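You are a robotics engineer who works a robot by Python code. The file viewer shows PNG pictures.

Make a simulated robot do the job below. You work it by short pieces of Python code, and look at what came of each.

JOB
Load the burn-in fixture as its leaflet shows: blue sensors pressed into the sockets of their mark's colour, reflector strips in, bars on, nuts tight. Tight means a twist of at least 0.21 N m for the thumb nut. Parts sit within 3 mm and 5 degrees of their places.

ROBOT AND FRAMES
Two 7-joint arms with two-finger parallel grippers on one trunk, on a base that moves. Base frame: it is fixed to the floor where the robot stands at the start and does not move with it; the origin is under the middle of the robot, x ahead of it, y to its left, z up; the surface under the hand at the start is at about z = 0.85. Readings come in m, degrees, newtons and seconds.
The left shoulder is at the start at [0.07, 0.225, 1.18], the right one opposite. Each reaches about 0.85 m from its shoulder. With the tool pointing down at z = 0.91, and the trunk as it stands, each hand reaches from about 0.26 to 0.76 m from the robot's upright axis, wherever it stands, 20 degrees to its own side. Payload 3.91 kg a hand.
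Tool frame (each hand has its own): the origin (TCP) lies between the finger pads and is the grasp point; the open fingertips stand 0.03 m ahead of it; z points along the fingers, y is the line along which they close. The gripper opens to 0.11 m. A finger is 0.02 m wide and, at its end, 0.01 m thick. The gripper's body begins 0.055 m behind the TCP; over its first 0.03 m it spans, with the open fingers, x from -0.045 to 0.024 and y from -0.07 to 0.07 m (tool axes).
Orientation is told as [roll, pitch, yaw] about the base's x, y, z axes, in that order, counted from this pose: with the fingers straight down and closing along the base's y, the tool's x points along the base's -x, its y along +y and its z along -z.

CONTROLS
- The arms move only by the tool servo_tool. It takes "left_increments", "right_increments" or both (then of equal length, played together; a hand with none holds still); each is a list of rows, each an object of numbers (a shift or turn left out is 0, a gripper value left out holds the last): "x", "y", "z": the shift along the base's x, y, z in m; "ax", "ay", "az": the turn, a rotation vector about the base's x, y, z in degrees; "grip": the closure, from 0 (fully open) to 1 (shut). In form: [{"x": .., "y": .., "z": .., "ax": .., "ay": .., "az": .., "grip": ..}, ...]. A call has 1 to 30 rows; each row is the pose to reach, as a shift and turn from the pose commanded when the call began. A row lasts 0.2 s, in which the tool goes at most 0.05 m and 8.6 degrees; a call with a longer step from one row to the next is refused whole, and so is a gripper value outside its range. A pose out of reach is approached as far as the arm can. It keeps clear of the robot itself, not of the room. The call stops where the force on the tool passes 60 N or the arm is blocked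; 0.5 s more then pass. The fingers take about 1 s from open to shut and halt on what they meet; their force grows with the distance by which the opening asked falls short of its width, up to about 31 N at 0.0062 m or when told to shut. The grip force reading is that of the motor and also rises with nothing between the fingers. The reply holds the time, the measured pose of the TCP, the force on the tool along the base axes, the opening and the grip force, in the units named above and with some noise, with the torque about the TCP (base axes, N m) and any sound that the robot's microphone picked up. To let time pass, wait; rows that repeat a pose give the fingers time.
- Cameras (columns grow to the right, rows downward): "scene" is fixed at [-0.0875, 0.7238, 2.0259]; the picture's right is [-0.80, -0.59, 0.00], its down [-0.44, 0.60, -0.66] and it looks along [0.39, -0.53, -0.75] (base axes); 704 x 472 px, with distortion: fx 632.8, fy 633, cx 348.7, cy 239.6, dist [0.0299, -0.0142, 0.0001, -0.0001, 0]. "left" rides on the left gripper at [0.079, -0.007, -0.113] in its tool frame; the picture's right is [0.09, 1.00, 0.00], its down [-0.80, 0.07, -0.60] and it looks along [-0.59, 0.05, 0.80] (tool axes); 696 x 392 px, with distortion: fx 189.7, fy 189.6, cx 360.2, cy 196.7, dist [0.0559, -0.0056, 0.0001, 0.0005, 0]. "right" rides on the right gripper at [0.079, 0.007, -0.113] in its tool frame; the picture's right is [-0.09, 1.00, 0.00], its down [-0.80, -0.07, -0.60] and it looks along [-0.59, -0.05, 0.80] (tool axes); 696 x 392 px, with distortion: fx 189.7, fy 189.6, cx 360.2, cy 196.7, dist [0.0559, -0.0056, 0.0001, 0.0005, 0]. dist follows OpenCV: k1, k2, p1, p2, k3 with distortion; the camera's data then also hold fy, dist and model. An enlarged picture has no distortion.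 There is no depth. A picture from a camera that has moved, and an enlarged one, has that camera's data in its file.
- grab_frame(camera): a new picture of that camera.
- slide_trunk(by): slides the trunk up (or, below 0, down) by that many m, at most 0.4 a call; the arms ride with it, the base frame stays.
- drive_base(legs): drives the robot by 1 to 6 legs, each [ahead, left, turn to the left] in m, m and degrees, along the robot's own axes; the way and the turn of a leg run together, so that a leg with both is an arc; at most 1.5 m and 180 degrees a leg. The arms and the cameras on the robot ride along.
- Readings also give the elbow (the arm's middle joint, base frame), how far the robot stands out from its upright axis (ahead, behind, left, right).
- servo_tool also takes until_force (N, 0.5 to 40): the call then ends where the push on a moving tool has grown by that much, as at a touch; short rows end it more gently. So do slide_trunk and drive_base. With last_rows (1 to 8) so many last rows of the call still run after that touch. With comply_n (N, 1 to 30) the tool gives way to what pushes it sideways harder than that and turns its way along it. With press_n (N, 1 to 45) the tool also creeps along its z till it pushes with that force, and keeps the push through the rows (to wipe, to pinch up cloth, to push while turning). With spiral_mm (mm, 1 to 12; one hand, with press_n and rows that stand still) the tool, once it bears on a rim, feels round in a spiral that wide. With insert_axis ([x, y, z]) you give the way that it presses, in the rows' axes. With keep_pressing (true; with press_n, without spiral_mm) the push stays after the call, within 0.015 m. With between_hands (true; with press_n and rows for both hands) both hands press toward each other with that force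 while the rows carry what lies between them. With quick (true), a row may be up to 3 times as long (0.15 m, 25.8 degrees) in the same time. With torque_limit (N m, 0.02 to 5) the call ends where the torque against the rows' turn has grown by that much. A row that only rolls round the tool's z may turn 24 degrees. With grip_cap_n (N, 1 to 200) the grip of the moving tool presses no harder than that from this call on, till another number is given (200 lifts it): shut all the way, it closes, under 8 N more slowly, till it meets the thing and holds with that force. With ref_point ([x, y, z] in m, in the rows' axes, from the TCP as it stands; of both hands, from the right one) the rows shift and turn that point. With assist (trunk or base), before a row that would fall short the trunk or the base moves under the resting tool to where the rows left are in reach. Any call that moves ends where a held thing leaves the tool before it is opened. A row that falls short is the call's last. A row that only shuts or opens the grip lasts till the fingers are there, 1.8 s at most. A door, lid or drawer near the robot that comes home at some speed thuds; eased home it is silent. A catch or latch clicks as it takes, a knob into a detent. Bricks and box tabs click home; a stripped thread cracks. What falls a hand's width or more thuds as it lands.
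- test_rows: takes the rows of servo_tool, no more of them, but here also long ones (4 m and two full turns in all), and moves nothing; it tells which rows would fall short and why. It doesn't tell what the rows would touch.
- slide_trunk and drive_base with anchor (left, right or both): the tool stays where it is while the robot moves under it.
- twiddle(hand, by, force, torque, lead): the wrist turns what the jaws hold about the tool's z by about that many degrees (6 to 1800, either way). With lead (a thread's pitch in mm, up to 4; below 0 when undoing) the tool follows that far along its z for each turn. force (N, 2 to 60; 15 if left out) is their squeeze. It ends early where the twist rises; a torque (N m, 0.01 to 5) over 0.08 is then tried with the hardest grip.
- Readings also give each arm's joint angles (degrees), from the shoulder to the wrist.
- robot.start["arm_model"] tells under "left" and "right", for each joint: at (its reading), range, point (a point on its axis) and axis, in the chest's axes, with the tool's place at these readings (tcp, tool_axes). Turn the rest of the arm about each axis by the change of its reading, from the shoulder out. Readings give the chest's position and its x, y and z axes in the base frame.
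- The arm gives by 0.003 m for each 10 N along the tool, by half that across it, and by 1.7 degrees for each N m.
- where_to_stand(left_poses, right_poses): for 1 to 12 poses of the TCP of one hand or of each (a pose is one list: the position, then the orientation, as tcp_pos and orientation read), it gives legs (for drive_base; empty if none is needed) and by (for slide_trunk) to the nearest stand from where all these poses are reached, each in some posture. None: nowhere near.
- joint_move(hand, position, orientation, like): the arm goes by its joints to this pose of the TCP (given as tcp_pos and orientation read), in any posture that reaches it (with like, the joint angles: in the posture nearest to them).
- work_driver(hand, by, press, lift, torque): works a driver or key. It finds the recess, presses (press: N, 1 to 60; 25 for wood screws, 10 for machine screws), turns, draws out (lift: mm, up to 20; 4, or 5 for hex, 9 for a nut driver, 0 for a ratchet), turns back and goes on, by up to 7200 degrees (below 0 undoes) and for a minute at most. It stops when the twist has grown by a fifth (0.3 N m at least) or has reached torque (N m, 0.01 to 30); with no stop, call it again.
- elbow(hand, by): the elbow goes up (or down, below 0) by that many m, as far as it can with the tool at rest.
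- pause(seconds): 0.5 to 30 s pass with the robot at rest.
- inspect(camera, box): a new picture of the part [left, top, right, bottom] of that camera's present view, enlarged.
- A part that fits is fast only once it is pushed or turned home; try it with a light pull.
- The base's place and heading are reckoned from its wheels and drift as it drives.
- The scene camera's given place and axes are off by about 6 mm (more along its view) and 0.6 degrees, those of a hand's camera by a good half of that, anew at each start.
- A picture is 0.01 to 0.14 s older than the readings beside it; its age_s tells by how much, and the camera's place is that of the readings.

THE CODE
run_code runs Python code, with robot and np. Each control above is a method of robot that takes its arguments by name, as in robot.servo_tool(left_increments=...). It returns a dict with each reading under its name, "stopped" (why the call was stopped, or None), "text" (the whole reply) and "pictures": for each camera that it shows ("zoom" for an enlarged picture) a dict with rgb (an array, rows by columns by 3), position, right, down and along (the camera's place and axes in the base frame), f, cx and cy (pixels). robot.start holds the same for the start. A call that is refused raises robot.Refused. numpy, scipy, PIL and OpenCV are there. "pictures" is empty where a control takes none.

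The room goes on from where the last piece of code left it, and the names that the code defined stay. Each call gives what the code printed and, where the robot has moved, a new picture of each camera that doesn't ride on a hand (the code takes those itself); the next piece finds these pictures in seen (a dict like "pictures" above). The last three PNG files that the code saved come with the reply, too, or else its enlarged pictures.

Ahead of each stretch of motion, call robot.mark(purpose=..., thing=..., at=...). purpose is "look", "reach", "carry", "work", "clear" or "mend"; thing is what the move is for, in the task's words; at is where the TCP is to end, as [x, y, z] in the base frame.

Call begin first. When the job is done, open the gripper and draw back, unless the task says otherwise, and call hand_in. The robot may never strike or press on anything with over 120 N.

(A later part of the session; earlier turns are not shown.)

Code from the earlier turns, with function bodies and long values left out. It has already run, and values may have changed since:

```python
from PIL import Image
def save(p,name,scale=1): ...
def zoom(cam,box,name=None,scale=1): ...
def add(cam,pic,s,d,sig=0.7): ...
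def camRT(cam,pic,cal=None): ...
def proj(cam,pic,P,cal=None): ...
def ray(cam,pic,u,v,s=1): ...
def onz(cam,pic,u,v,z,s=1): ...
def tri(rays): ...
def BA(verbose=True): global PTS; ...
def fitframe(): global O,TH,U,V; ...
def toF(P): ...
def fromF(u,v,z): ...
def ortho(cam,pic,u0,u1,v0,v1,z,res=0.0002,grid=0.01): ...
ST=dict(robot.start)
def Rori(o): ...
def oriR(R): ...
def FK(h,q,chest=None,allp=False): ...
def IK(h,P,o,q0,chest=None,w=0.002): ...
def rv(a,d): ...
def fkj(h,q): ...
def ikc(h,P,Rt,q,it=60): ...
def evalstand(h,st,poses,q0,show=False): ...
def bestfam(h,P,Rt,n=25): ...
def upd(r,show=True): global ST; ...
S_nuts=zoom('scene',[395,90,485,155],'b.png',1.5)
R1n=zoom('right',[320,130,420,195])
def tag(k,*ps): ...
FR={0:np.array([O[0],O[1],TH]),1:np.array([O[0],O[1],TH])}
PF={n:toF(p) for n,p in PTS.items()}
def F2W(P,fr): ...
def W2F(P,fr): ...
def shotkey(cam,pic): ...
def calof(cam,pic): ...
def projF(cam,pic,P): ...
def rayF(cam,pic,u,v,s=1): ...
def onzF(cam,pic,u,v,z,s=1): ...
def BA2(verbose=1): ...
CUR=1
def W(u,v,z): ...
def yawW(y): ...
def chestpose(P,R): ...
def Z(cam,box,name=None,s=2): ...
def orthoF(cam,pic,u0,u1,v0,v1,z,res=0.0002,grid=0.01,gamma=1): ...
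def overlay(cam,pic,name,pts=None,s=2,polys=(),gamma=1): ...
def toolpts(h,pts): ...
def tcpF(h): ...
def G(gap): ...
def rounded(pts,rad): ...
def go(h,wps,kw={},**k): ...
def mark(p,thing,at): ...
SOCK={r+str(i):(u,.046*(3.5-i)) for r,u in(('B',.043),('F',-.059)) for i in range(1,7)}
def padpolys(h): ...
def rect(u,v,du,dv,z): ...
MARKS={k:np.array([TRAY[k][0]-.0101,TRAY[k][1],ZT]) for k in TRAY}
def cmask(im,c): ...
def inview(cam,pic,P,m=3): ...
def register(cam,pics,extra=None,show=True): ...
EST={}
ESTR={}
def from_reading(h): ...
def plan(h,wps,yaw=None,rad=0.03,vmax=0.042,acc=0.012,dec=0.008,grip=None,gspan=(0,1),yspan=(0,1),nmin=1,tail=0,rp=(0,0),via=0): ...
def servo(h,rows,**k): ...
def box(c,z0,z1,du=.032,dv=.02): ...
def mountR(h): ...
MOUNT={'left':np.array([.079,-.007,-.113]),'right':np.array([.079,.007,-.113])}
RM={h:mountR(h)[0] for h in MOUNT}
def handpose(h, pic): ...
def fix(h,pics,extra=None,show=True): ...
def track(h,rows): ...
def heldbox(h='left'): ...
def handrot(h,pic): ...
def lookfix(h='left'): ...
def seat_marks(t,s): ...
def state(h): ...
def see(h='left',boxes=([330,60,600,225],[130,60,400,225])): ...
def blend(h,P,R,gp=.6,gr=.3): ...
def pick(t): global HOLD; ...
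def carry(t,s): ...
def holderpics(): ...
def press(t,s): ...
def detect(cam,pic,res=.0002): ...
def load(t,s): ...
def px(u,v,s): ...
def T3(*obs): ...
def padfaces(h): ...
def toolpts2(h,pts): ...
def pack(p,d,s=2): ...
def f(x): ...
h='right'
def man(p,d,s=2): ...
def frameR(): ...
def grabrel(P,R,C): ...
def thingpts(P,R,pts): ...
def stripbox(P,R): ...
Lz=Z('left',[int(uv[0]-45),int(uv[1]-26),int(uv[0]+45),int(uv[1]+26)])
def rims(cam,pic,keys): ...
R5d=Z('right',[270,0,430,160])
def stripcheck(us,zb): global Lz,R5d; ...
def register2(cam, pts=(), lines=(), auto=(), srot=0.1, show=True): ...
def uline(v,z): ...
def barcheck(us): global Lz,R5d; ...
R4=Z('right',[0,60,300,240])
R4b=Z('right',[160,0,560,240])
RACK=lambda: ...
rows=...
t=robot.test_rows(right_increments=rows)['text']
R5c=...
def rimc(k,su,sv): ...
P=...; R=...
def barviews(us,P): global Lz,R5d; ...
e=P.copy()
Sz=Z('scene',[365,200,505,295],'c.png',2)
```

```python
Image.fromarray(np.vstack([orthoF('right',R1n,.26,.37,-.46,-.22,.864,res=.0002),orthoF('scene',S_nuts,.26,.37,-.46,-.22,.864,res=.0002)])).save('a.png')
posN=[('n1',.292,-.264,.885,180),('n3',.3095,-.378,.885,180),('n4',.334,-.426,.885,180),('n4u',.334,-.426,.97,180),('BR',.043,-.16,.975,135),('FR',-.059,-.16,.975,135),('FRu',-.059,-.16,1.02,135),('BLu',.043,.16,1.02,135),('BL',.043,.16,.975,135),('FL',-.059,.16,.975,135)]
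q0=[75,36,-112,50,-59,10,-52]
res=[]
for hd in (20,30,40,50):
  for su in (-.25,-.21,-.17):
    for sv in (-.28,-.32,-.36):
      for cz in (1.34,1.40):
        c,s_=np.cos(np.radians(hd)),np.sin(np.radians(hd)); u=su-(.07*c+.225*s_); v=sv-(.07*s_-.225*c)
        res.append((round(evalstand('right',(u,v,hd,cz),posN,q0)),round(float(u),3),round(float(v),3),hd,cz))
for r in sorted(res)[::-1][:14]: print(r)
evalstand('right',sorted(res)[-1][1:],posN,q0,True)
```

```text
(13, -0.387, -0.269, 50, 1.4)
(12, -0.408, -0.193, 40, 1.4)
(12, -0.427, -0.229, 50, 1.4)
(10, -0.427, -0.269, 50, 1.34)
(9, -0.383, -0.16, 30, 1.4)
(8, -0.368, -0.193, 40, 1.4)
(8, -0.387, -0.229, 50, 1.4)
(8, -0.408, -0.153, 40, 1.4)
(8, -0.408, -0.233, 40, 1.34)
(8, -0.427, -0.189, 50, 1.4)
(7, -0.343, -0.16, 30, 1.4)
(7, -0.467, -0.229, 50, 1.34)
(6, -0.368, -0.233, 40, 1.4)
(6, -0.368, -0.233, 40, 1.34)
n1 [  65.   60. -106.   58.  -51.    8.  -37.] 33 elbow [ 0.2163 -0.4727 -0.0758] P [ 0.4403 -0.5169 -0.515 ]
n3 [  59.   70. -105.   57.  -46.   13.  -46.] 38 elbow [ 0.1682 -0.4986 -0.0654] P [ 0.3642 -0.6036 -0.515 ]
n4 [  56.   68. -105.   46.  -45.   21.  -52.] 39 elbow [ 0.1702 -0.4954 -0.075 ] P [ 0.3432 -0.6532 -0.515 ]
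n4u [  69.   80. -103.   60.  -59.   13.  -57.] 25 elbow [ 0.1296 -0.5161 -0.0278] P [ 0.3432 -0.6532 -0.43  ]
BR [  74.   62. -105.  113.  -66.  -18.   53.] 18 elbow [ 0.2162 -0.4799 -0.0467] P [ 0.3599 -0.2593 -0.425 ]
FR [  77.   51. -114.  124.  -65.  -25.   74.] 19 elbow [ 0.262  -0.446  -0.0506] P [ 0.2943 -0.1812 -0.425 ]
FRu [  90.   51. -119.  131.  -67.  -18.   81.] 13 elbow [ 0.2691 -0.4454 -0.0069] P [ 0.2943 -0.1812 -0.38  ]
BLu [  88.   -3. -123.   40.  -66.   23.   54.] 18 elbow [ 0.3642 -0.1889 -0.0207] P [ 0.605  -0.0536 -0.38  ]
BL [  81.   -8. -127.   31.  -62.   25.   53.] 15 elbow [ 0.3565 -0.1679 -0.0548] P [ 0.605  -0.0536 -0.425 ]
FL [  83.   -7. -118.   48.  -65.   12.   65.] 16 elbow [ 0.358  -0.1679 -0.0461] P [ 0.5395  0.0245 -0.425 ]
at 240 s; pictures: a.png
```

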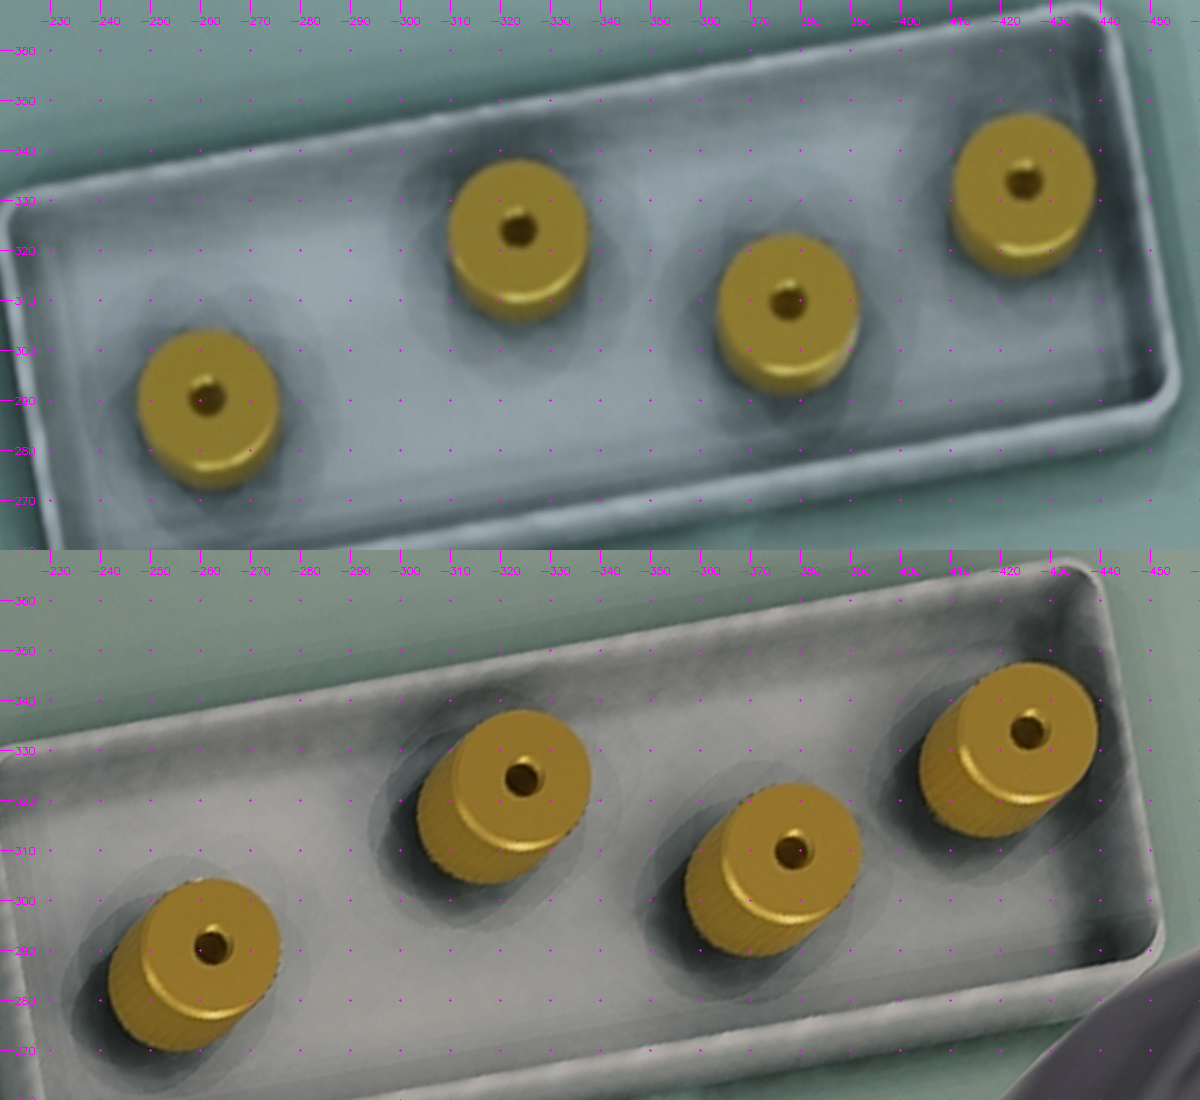

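```python
e=EST[h].copy(); e[:2]=[-.0587,.0003]; EST[h]=e
mark('clear','second bar',(e[0],e[1],1.04))
servo(h,[dict(grip=G(.034))])
go(h,[(e[0],e[1],1.04)],vmax=.03)
NUT=dict(n1=(.2905,-.262),n2=(.324,-.324),n3=(.3095,-.378),n4=(.3335,-.4255))
mark('reach','thumb nut',(*NUT['n1'],.8845))
rb=W2F([*ST['robot x, y, heading'][:2],0],FR[1]); print(rb)
d=np.array([-.408,-.197])-rb[:2]; b=rv([0,0,1],np.radians(-20))[:2,:2]@d*1.02; print(b)
r=upd(robot.drive_base(legs=[[float(b[0]),float(b[1]),40.0]]),False); print(r['text'])
FR[2]=FR[1].copy(); CUR=2
print(W2F([*ST['robot x, y, heading'][:2],0],FR[2]),tcpF('left'),tcpF('right'))
R7=Z('right',[0,0,696,260]); overlay('right',R7,'a.png')
Z('scene',[335,160,520,320],'b.png',2)
```

```text
t 241.2 right tcp [-57.    1.7 960.5] rp [0.3 0.1] yaw 90.0 F [0.2 1.  0.5] M [-0.02  0.04  0.01] gap 0.0345 gf 0.0 | 
t 243.0 right tcp [ -58.2    0.9 1040.3] rp [0.3 0.2] yaw 90.0 F [-0.8 -0.8  1.1] M [-0.    0.01  0.  ] gap 0.0345 gf 0.0 | 
[-0.3915 -0.0569  0.    ]
[-0.0647 -0.1285]
time: 245.4
left_tcp_pos: [0.099, 0.1834, 1.0293]
left_orientation: [0.3, 0.0, -157.4]
left_force: [0.2, -0.2, 0.5]
left_moment: [-0.02, 0.02, 0.02]
left_finger_gap: 0.0288
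left_grasp_force: 0.0
left_joint angles: [102.2, 85.1, -126.4, 123.4, -68.5, -12.2, -54.6]
left_elbow: [-0.162, 0.2572, 1.4027]
right_tcp_pos: [0.2221, -0.0922, 1.0388]
right_orientation: [0.2, 0.2, 112.7]
right_force: [0.0, 0.2, 0.7]
right_moment: [0.0, 0.03, -0.01]
right_finger_gap: 0.0345
right_grasp_force: 0.1
right_joint angles: [90.8, 1.6, -109.5, 103.2, -70.9, -3.5, 100.8]
right_elbow: [0.3606, -0.3255, 1.4026]
trunk travel left (down, up): [-0.898, 0.042]
robot x, y, heading: [-0.0641, -0.2686, 22.9]
stands out: [0.433, 0.265, 0.595, 0.284]
chest position: [-0.0607, -0.2638, 1.4016]
chest axes: [[0.9227, 0.3856, -0.0042], [-0.3856, 0.9227, -0.0025], [0.0029, 0.0039, 1.0]]
[-0.406  -0.1937  0.    ] [-0.3886  0.2865  1.0293] [-0.1873  0.0615  1.0388]
at 245 s; pictures: scene, a.png, b.png
```

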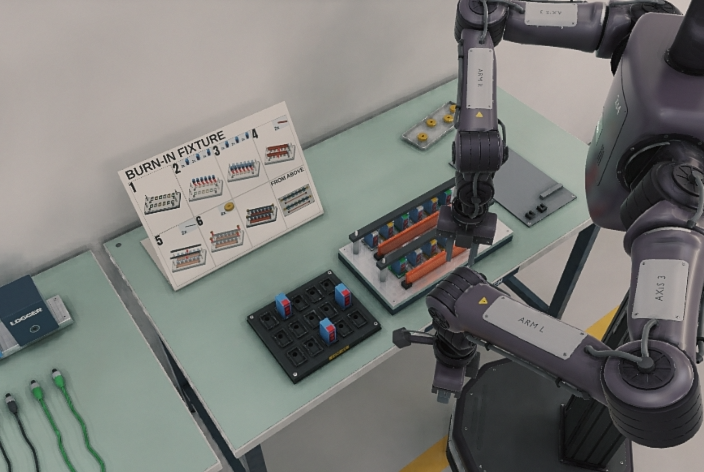

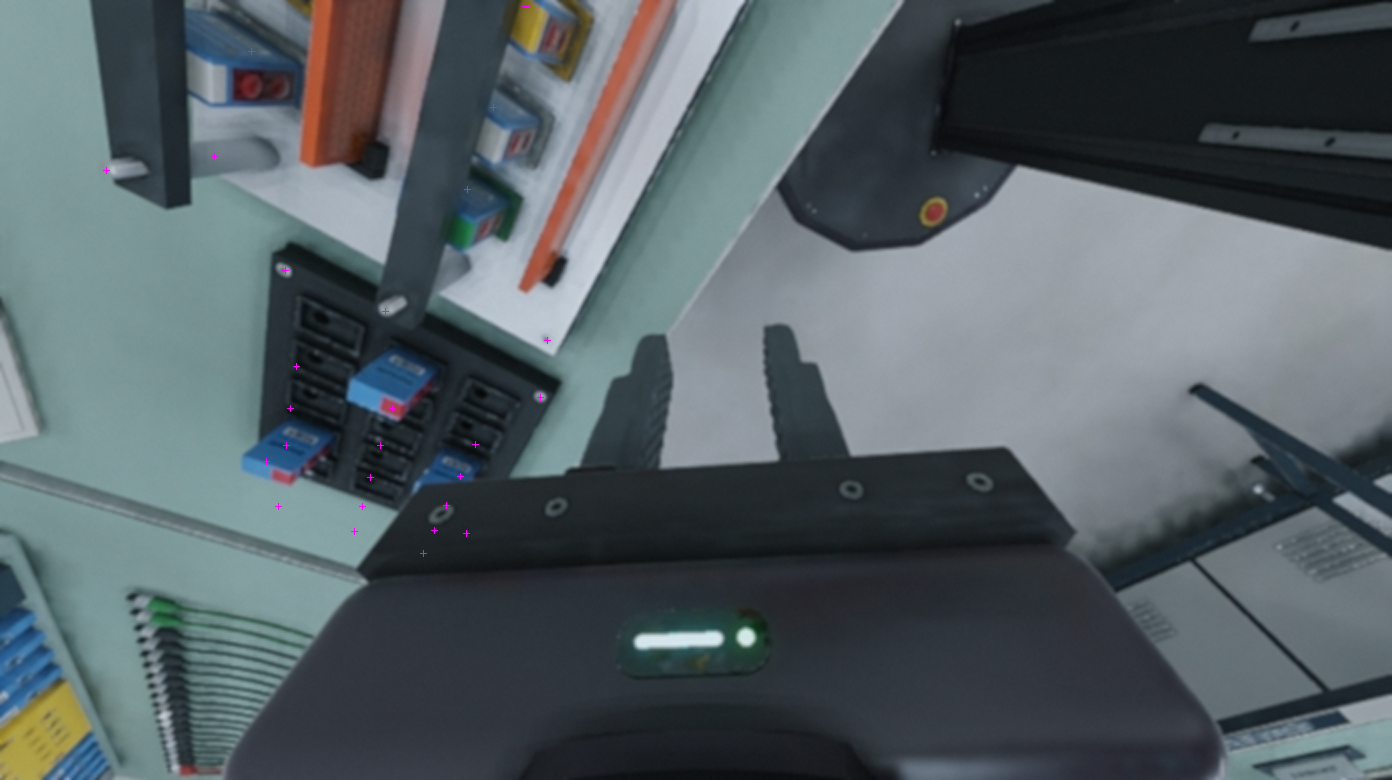

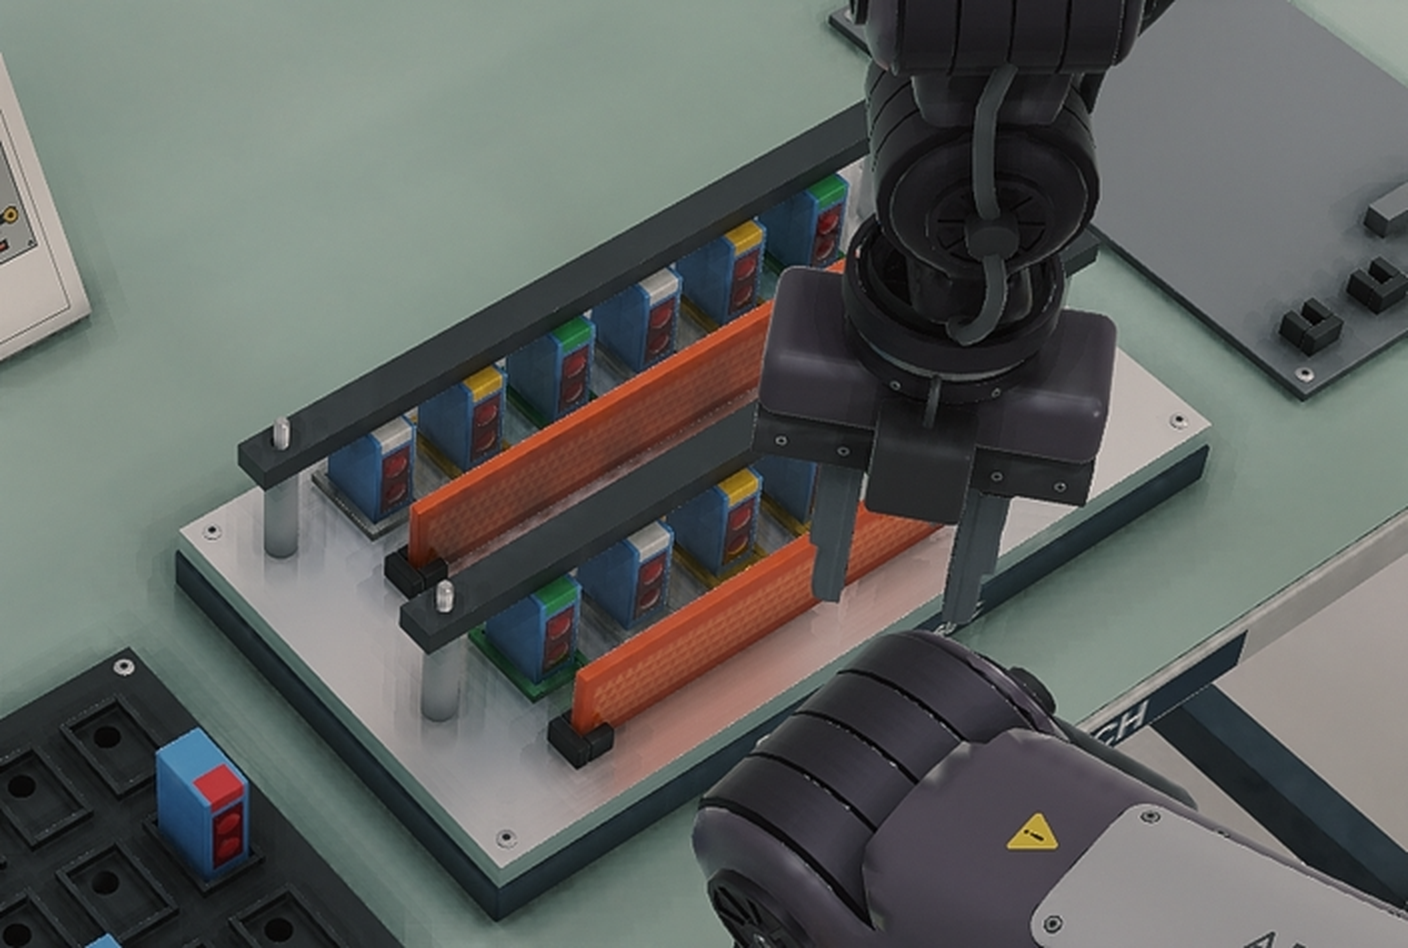

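```python
for k in list(MARKS):
    if k in SOCK: MARKS.pop(k)
from_reading(h)
R7a=Z('right',[30,50,310,215])
full=R7
P,R=register2(h,[(R7,PF['yBR'],(283,269)),(R7,PF['yFR'],(540,397)),(R7,PF['tFL'],(385,310)),(R7,PF['tBL'],(111,166))],auto=[R7a],srot=.2)
EST[h]=P.copy()
def plan2(h,wps,dyaw,**k):
    # as plan, with a turn about the upright that may pass 180 degrees
    R0=ESTR[h]; y0=oriR(R0)[2]-np.degrees(FR[CUR][2]); rows=plan(h,wps,yaw=y0+np.sign(dyaw)*min(abs(dyaw),170),**k)
    return rows
u,v=NUT['n1']
rows=plan(h,[(u,v,1.038),(u,v,.94)],yaw=280,rad=.07,yspan=(0,.9),vmax=.045,dec=.006); print(len(rows),rows[-1])
t=robot.test_rows(right_increments=rows)['text']; print(t)
if 'every row' in t:
    servo(h,rows); print(ST['right_joint angles'])
    R8=Z('right',[220,100,500,240]); overlay(h,R8,'a.png',pts={k:np.r_[p,.864] for k,p in NUT.items()})
    save(robot.grab_frame(camera=h)['pictures'][h],'b.png',1.5)
```

```text
seen [-187.5   62.7 1041.8] vs tracked [-0.2  1.2  3. ] [  0.53   0.51 130.7 ] res [ 0.9  0.5 -0.6 -0.1  0.2 -0.2 -3.7  2.8  0.6 -1.4]
26 {'x': 0.35618, 'y': -0.45503, 'z': -0.10183, 'ax': 0.23303, 'ay': 0.30338, 'az': 149.54469}
every row is in reach
t 251.4 right tcp [ 291.1 -262.1  937.7] rp [-0.1 -0.2] yaw -80.0 F [0.1 0.3 0. ] M [-0.03  0.   -0.01] gap 0.0345 gf 0.1 | 
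[83.3, 56.2, -125.0, 61.2, -51.6, 14.8, -138.0]
at 251 s; pictures: scene, a.png, b.png
```

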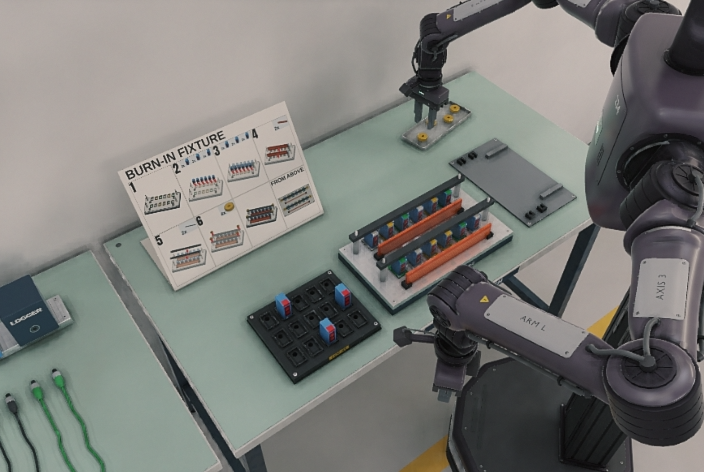

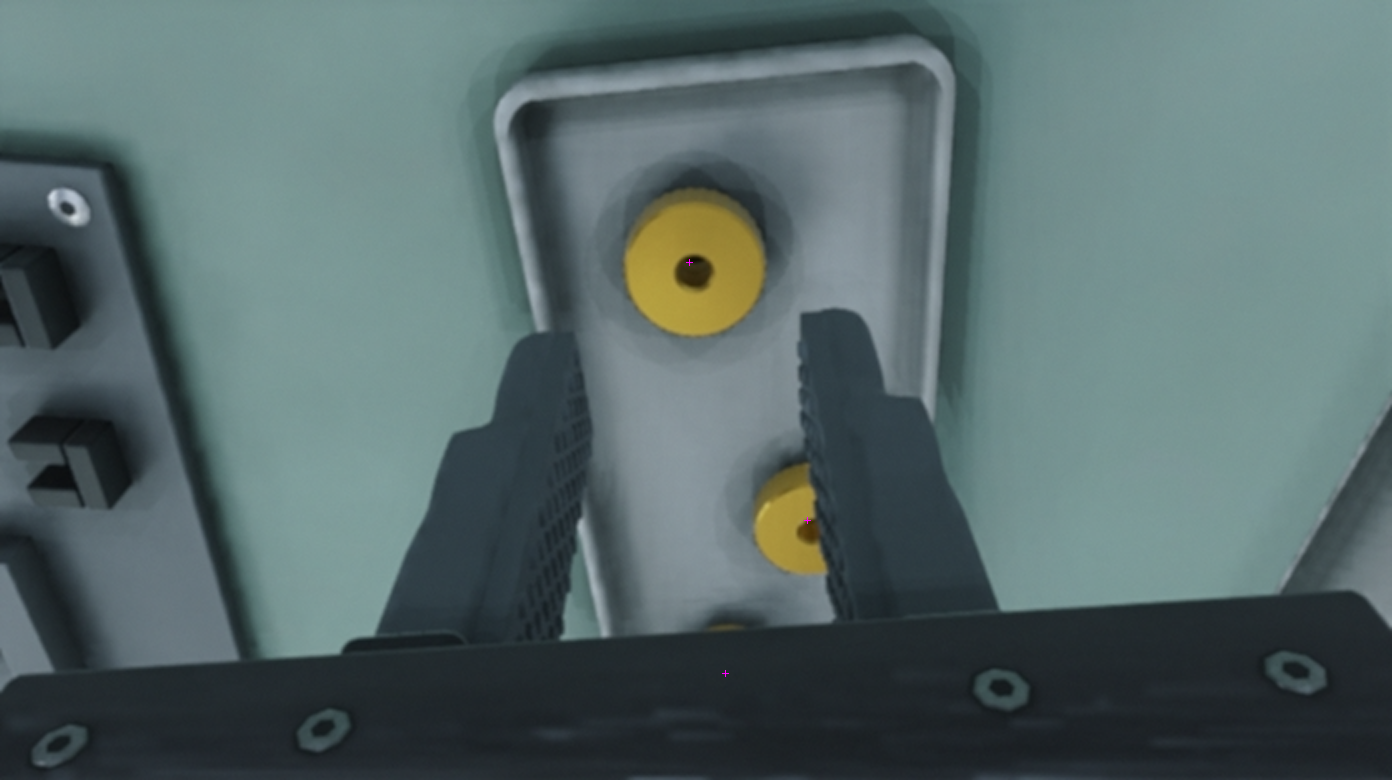

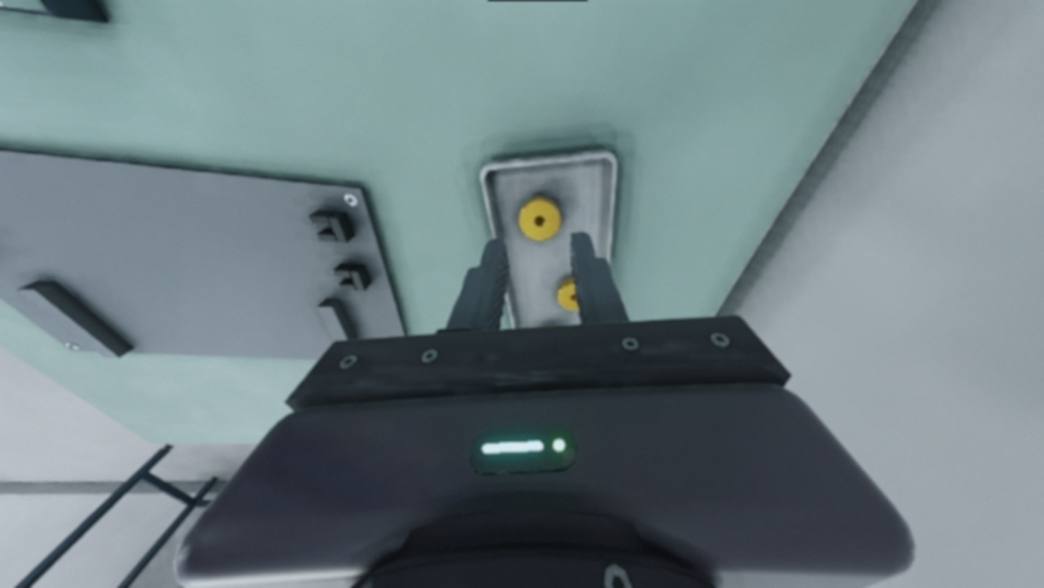

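```python
ZN=.864
def nutP(k): return np.r_[NUT[k],ZN]
P,R=register2(h,[(R8,PF['rk'],(68,207)),(R8,nutP('n1'),(694,271)),(R8,nutP('n2'),(809,531))],srot=.15)
blend(h,P,R,1,.5)
rows=plan(h,[(u,v,.92),(u,v,.886)],yaw=280,rad=.01,vmax=.015,dec=.003)
servo(h,rows+[dict(rows[-1],grip=1.0)])
R9=Z('right',[150,100,480,240]); overlay(h,R9,'a.png',pts={k:np.r_[p,.864] for k,p in NUT.items()})
R9z=Z('right',[315,145,405,215],'b.png',2)
Sf=Z('scene',[335,160,520,320],'c.png',2)
```

```text
seen [ 291.1 -262.   937.6] vs tracked [ 0.6  0.  -2.4] [ -0.33  -0.01 -79.9 ] res [-0.1  0.  -0.9  0.7  1.6 -1.2]
t 253.7 right tcp [ 289.8 -263.2  886.2] rp [0.1 0.2] yaw -80.2 F [0.4 0.2 0. ] M [-0.03  0.01  0.  ] gap 0.0265 gf 31.4 |
at 254 s; pictures: scene, a.png, b.png, c.png
```

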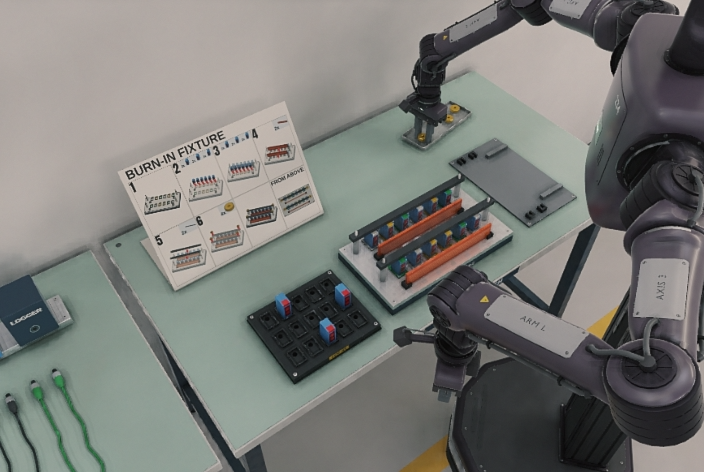

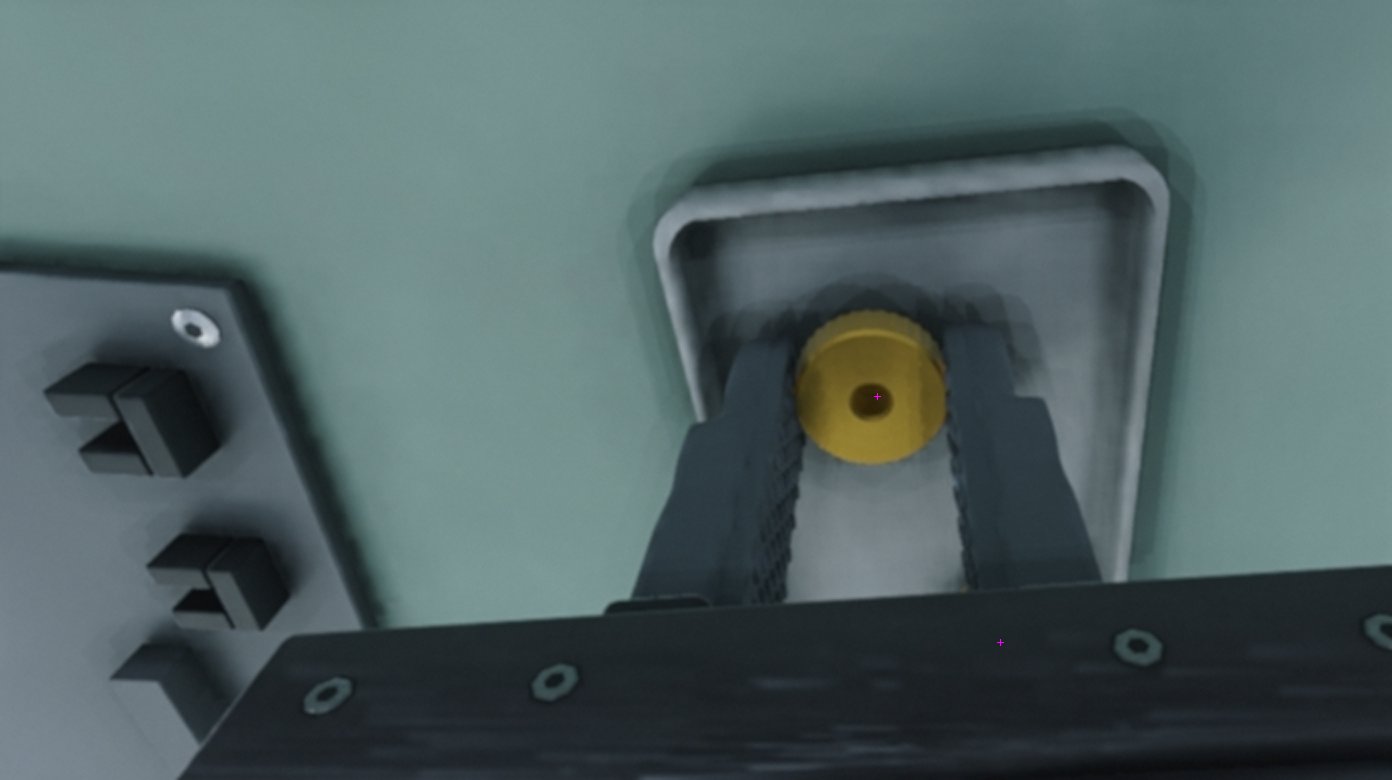

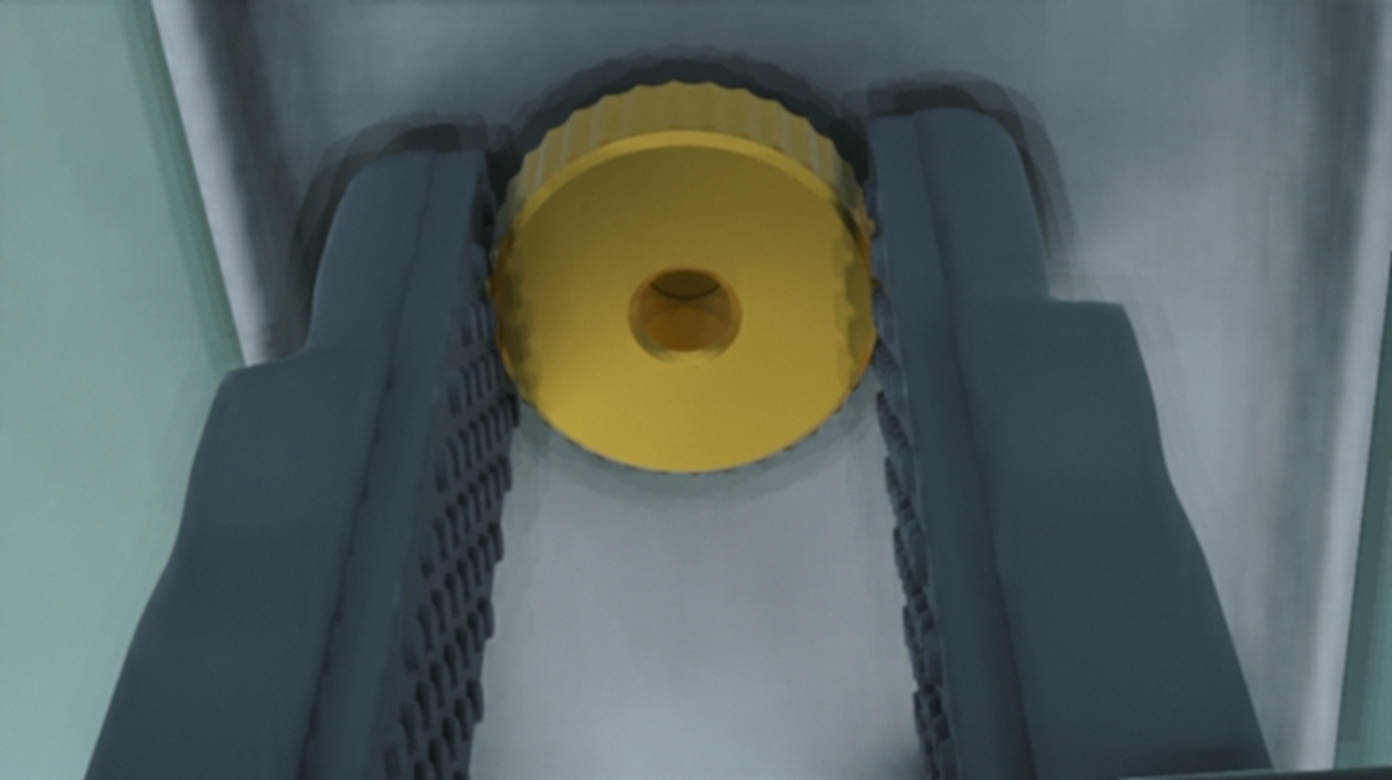

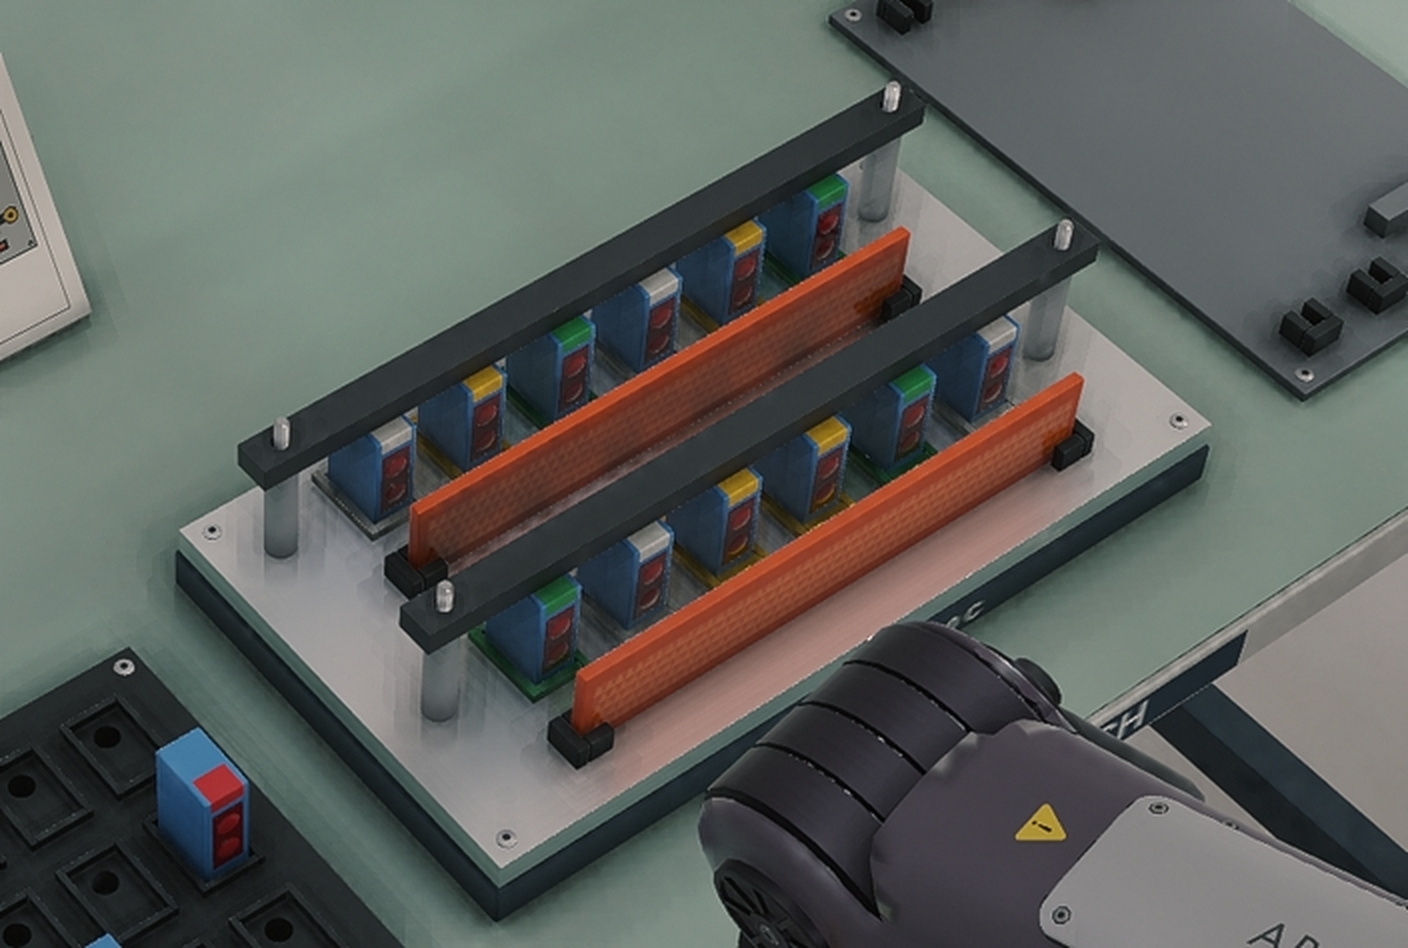

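```python
def intool(h,pic,uv,zt,s=2):
    # the point of a pixel's ray at the depth zt along the tool, in the tool frame
    Rn,tn=camRT(h,pic,np.zeros(6)); Rt=Rn@RM[h].T; T=tn-Rt@MOUNT[h]
    t,d=ray(h,pic,*uv,s); t=Rt.T@(t-T); d=Rt.T@d; return t+d*(zt-t[2])/d[2]
Pg,Rg=register2(h,[(R9,PF['rk'],(193,329)),(R9,nutP('n1')+[-.0005,0,0],(871,401))],srot=.1)
NH=intool(h,R9z,(685,314),Pg[2]-ZN); print(NH, intool(h,R9z,(496,305),Pg[2]-ZN),intool(h,R9z,(875,295),Pg[2]-ZN),intool(h,R9z,(690,472),Pg[2]-ZN))
STUD=dict(BR=(.043,-.16),FR=(-.059,-.16),BL=(.043,.16),FL=(-.059,.16))
blend(h,Pg,Rg,.5,.3); e=EST[h].copy(); u,v=STUD['BR']
mark('carry','thumb nut, to the back right stud',(u,v,.988))
rows=plan(h,[(e[0],e[1],1.035),(u,v,1.035)],yaw=280,rad=.09,dec=.006); print(len(rows))
t=robot.test_rows(right_increments=rows)['text']; print(t)
if 'every row' in t:
    servo(h,rows); print(ST['right_joint angles'])
    R10=Z('right',[130,20,570,240]); overlay(h,R10,'a.png',pts={k:PF[k] for k in('tBR','tFR','sBR','sFR','rk')},polys=[rect(*SOCK[k],.041,.029,.8857) for k in('F5','F6','B5','B6')])
    R10z=Z('right',[315,115,405,195],'b.png',2)
```

```text
seen [ 290.3 -262.2  886.1] vs tracked [-0.2 -0.2  0.1] [ -0.04   0.34 -80.01] res [-0.   1.   0.1 -1. ]
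[-0.0003 -0.0002  0.0221] [ 0.0017 -0.0136  0.0221] [0.0001 0.0135 0.0221] [-0.014  -0.0011  0.0221]
14
every row is in reach
t 257.3 right tcp [  40.  -162.3 1036.2] rp [ 0.1 -0.2] yaw -80.1 F [ 0.8 -0.3 -1. ] M [-0.01  0.02  0.01] gap 0.0265 gf 31.1 | 
[96.8, 64.3, -119.9, 122.0, -68.2, -10.0, -94.3]
at 257 s; pictures: scene, a.png, b.png
```

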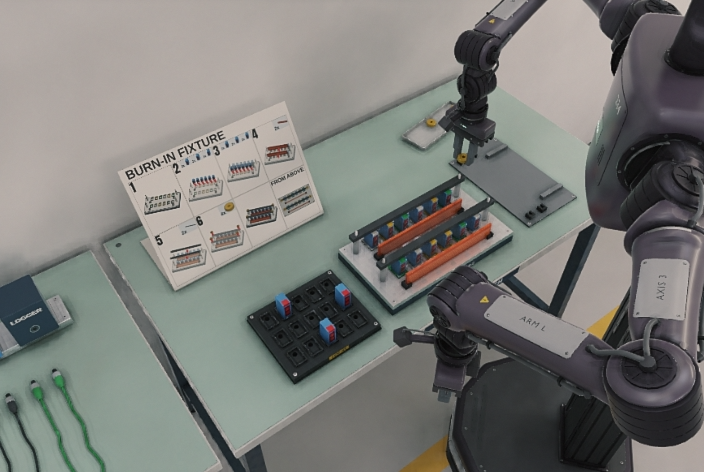

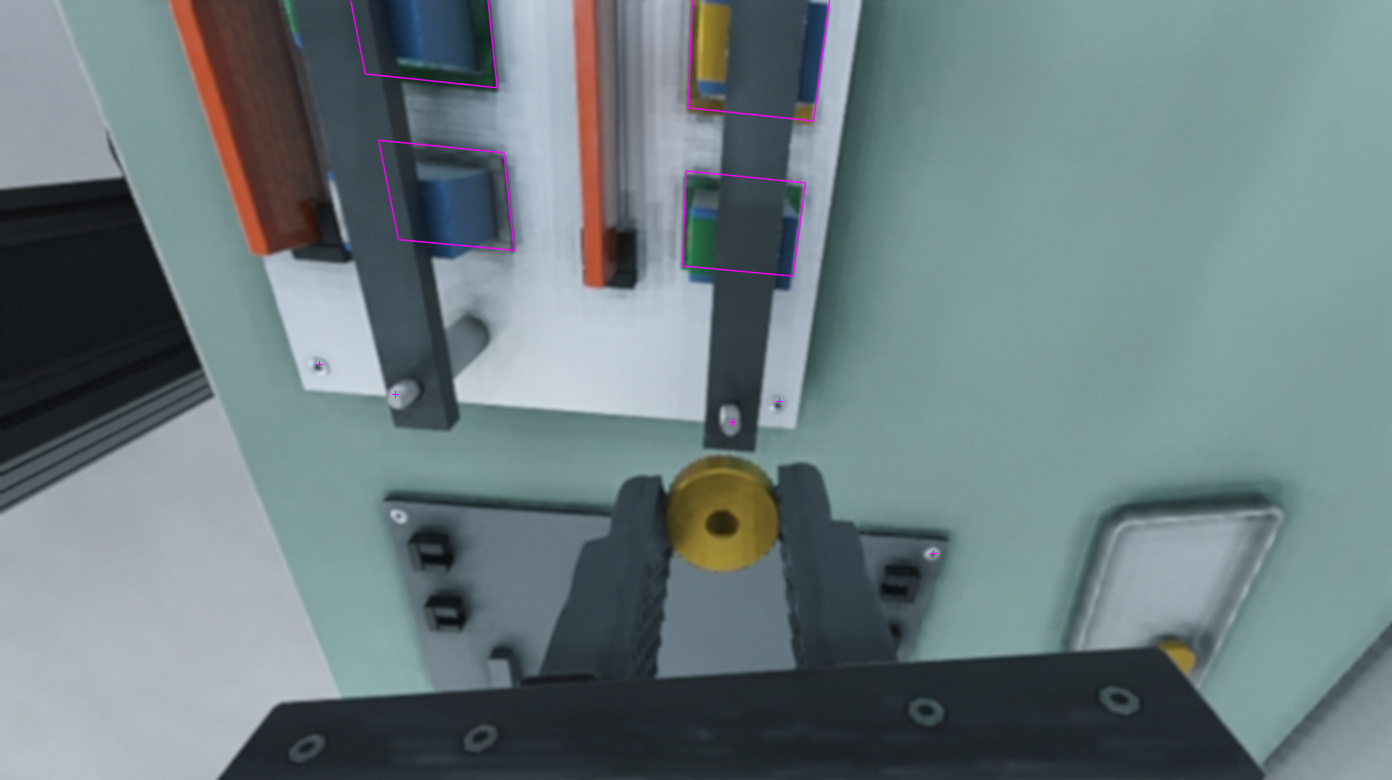

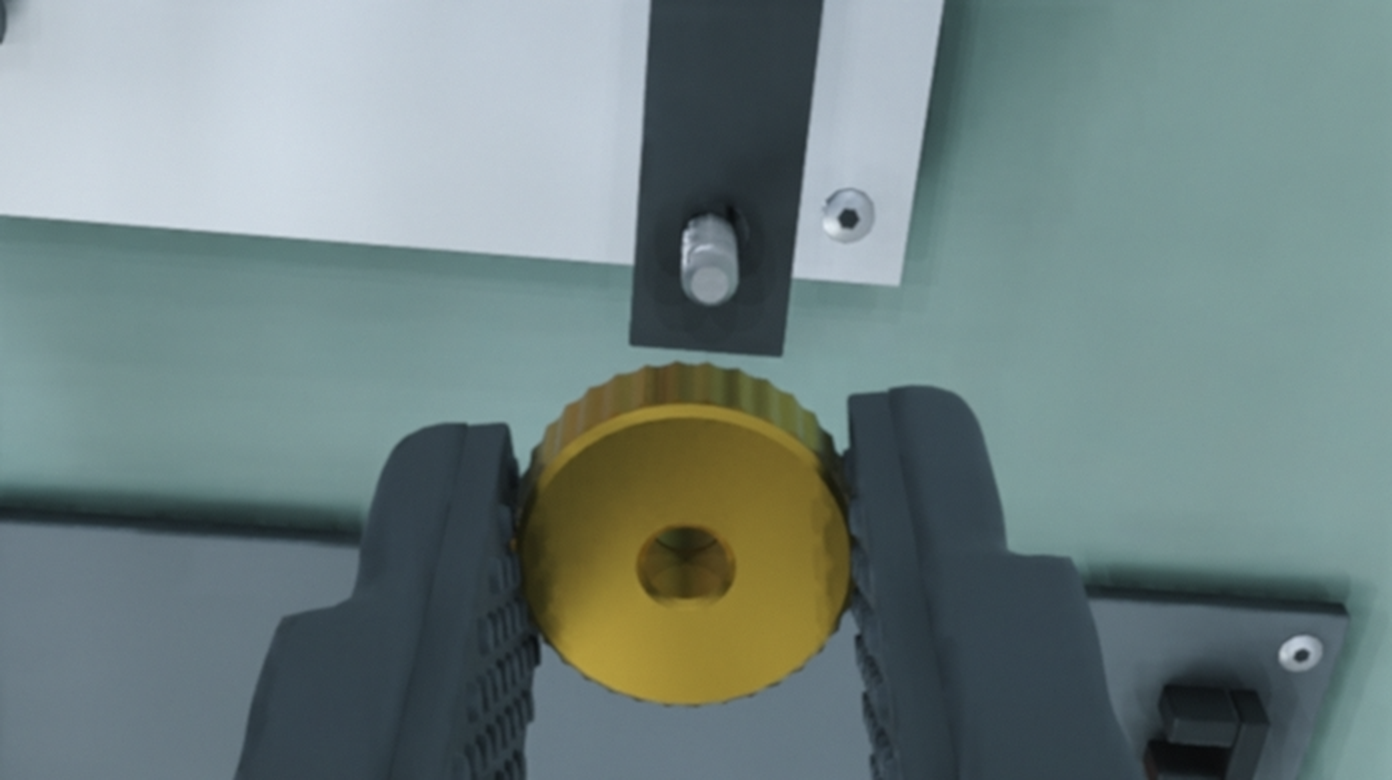

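```python
P,R=register2(h,[(R10z,PF['tBR'],(710,284)),(R10z,PF['sBR'],(848,217)),(R10z,PF['rk'],(1301,655)),(R10,PF['sFR'],(318,366)),(R10,PF['tFR'],(394,396)),(R10,PF['rkN'],(398,515))],srot=.15)
print(intool(h,R10z,(686,566),.0221))
blend(h,P,R,1,.4)
def aim(stud,yaw):
    d=rv([0,0,1],np.radians(yaw))@np.diag([-1,1,-1.])@np.array([NH[0],NH[1],0]); return np.array(STUD[stud])-d[:2]
u,v=aim('BR',280)
go(h,[(u,v,1.01),(u,v,.9915)],yaw=280,rad=.01,vmax=.014,dec=.003)
def studlook(stud):
    global R10,Sz
    R10=Z('right',[100,20,600,240]); overlay(h,R10,'a.png',pts={k:PF[k] for k in('tBR','tFR','sBR','sFR','rk','rkN','tBL','tFL','sBL','sFL','yBR','yFR')},polys=[rect(*SOCK[k],.041,.029,.8857) for k in('F1','F6','B1','B6')])
    uv=projF('scene',dict(robot.grab_frame(camera='scene')['pictures']['scene'],stand=0),np.array([*STUD[stud],.96]))
    Sz=Z('scene',[int(uv[0]-30),int(uv[1]-20),int(uv[0]+30),int(uv[1]+20)])
    P=tcpF(h); zb=P[2]-NH[2]
    circ=lambda r,z:[[STUD[stud][0]+r*np.cos(a),STUD[stud][1]+r*np.sin(a),z] for a in np.linspace(0,2*np.pi,40)]
    overlay('scene',Sz,'b.png',pts={'t':PF['t'+stud],'n':np.array([*STUD[stud],zb])},polys=[circ(.014,zb-.001)],gamma=.8)
studlook('BR')
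```

```text
seen [  41.  -161.1 1035.5] vs tracked [-2.  -1.1  0.5] [  0.06  -0.08 -80.01] res [-0.2 -2.4  0.7 -0.4 -0.5  0.8  0.2  0.1 -0.2  2.2  0.1  0.2]
[-0.0003 -0.0002  0.0221]
t 258.8 right tcp [  45.2 -158.5  992. ] rp [ 0.1 -0.2] yaw -80.1 F [-0.4  0.1 -0.4] M [ 0.02  0.02 -0.01] gap 0.0265 gf 31.0 |
at 259 s; pictures: scene, a.png, b.png
```

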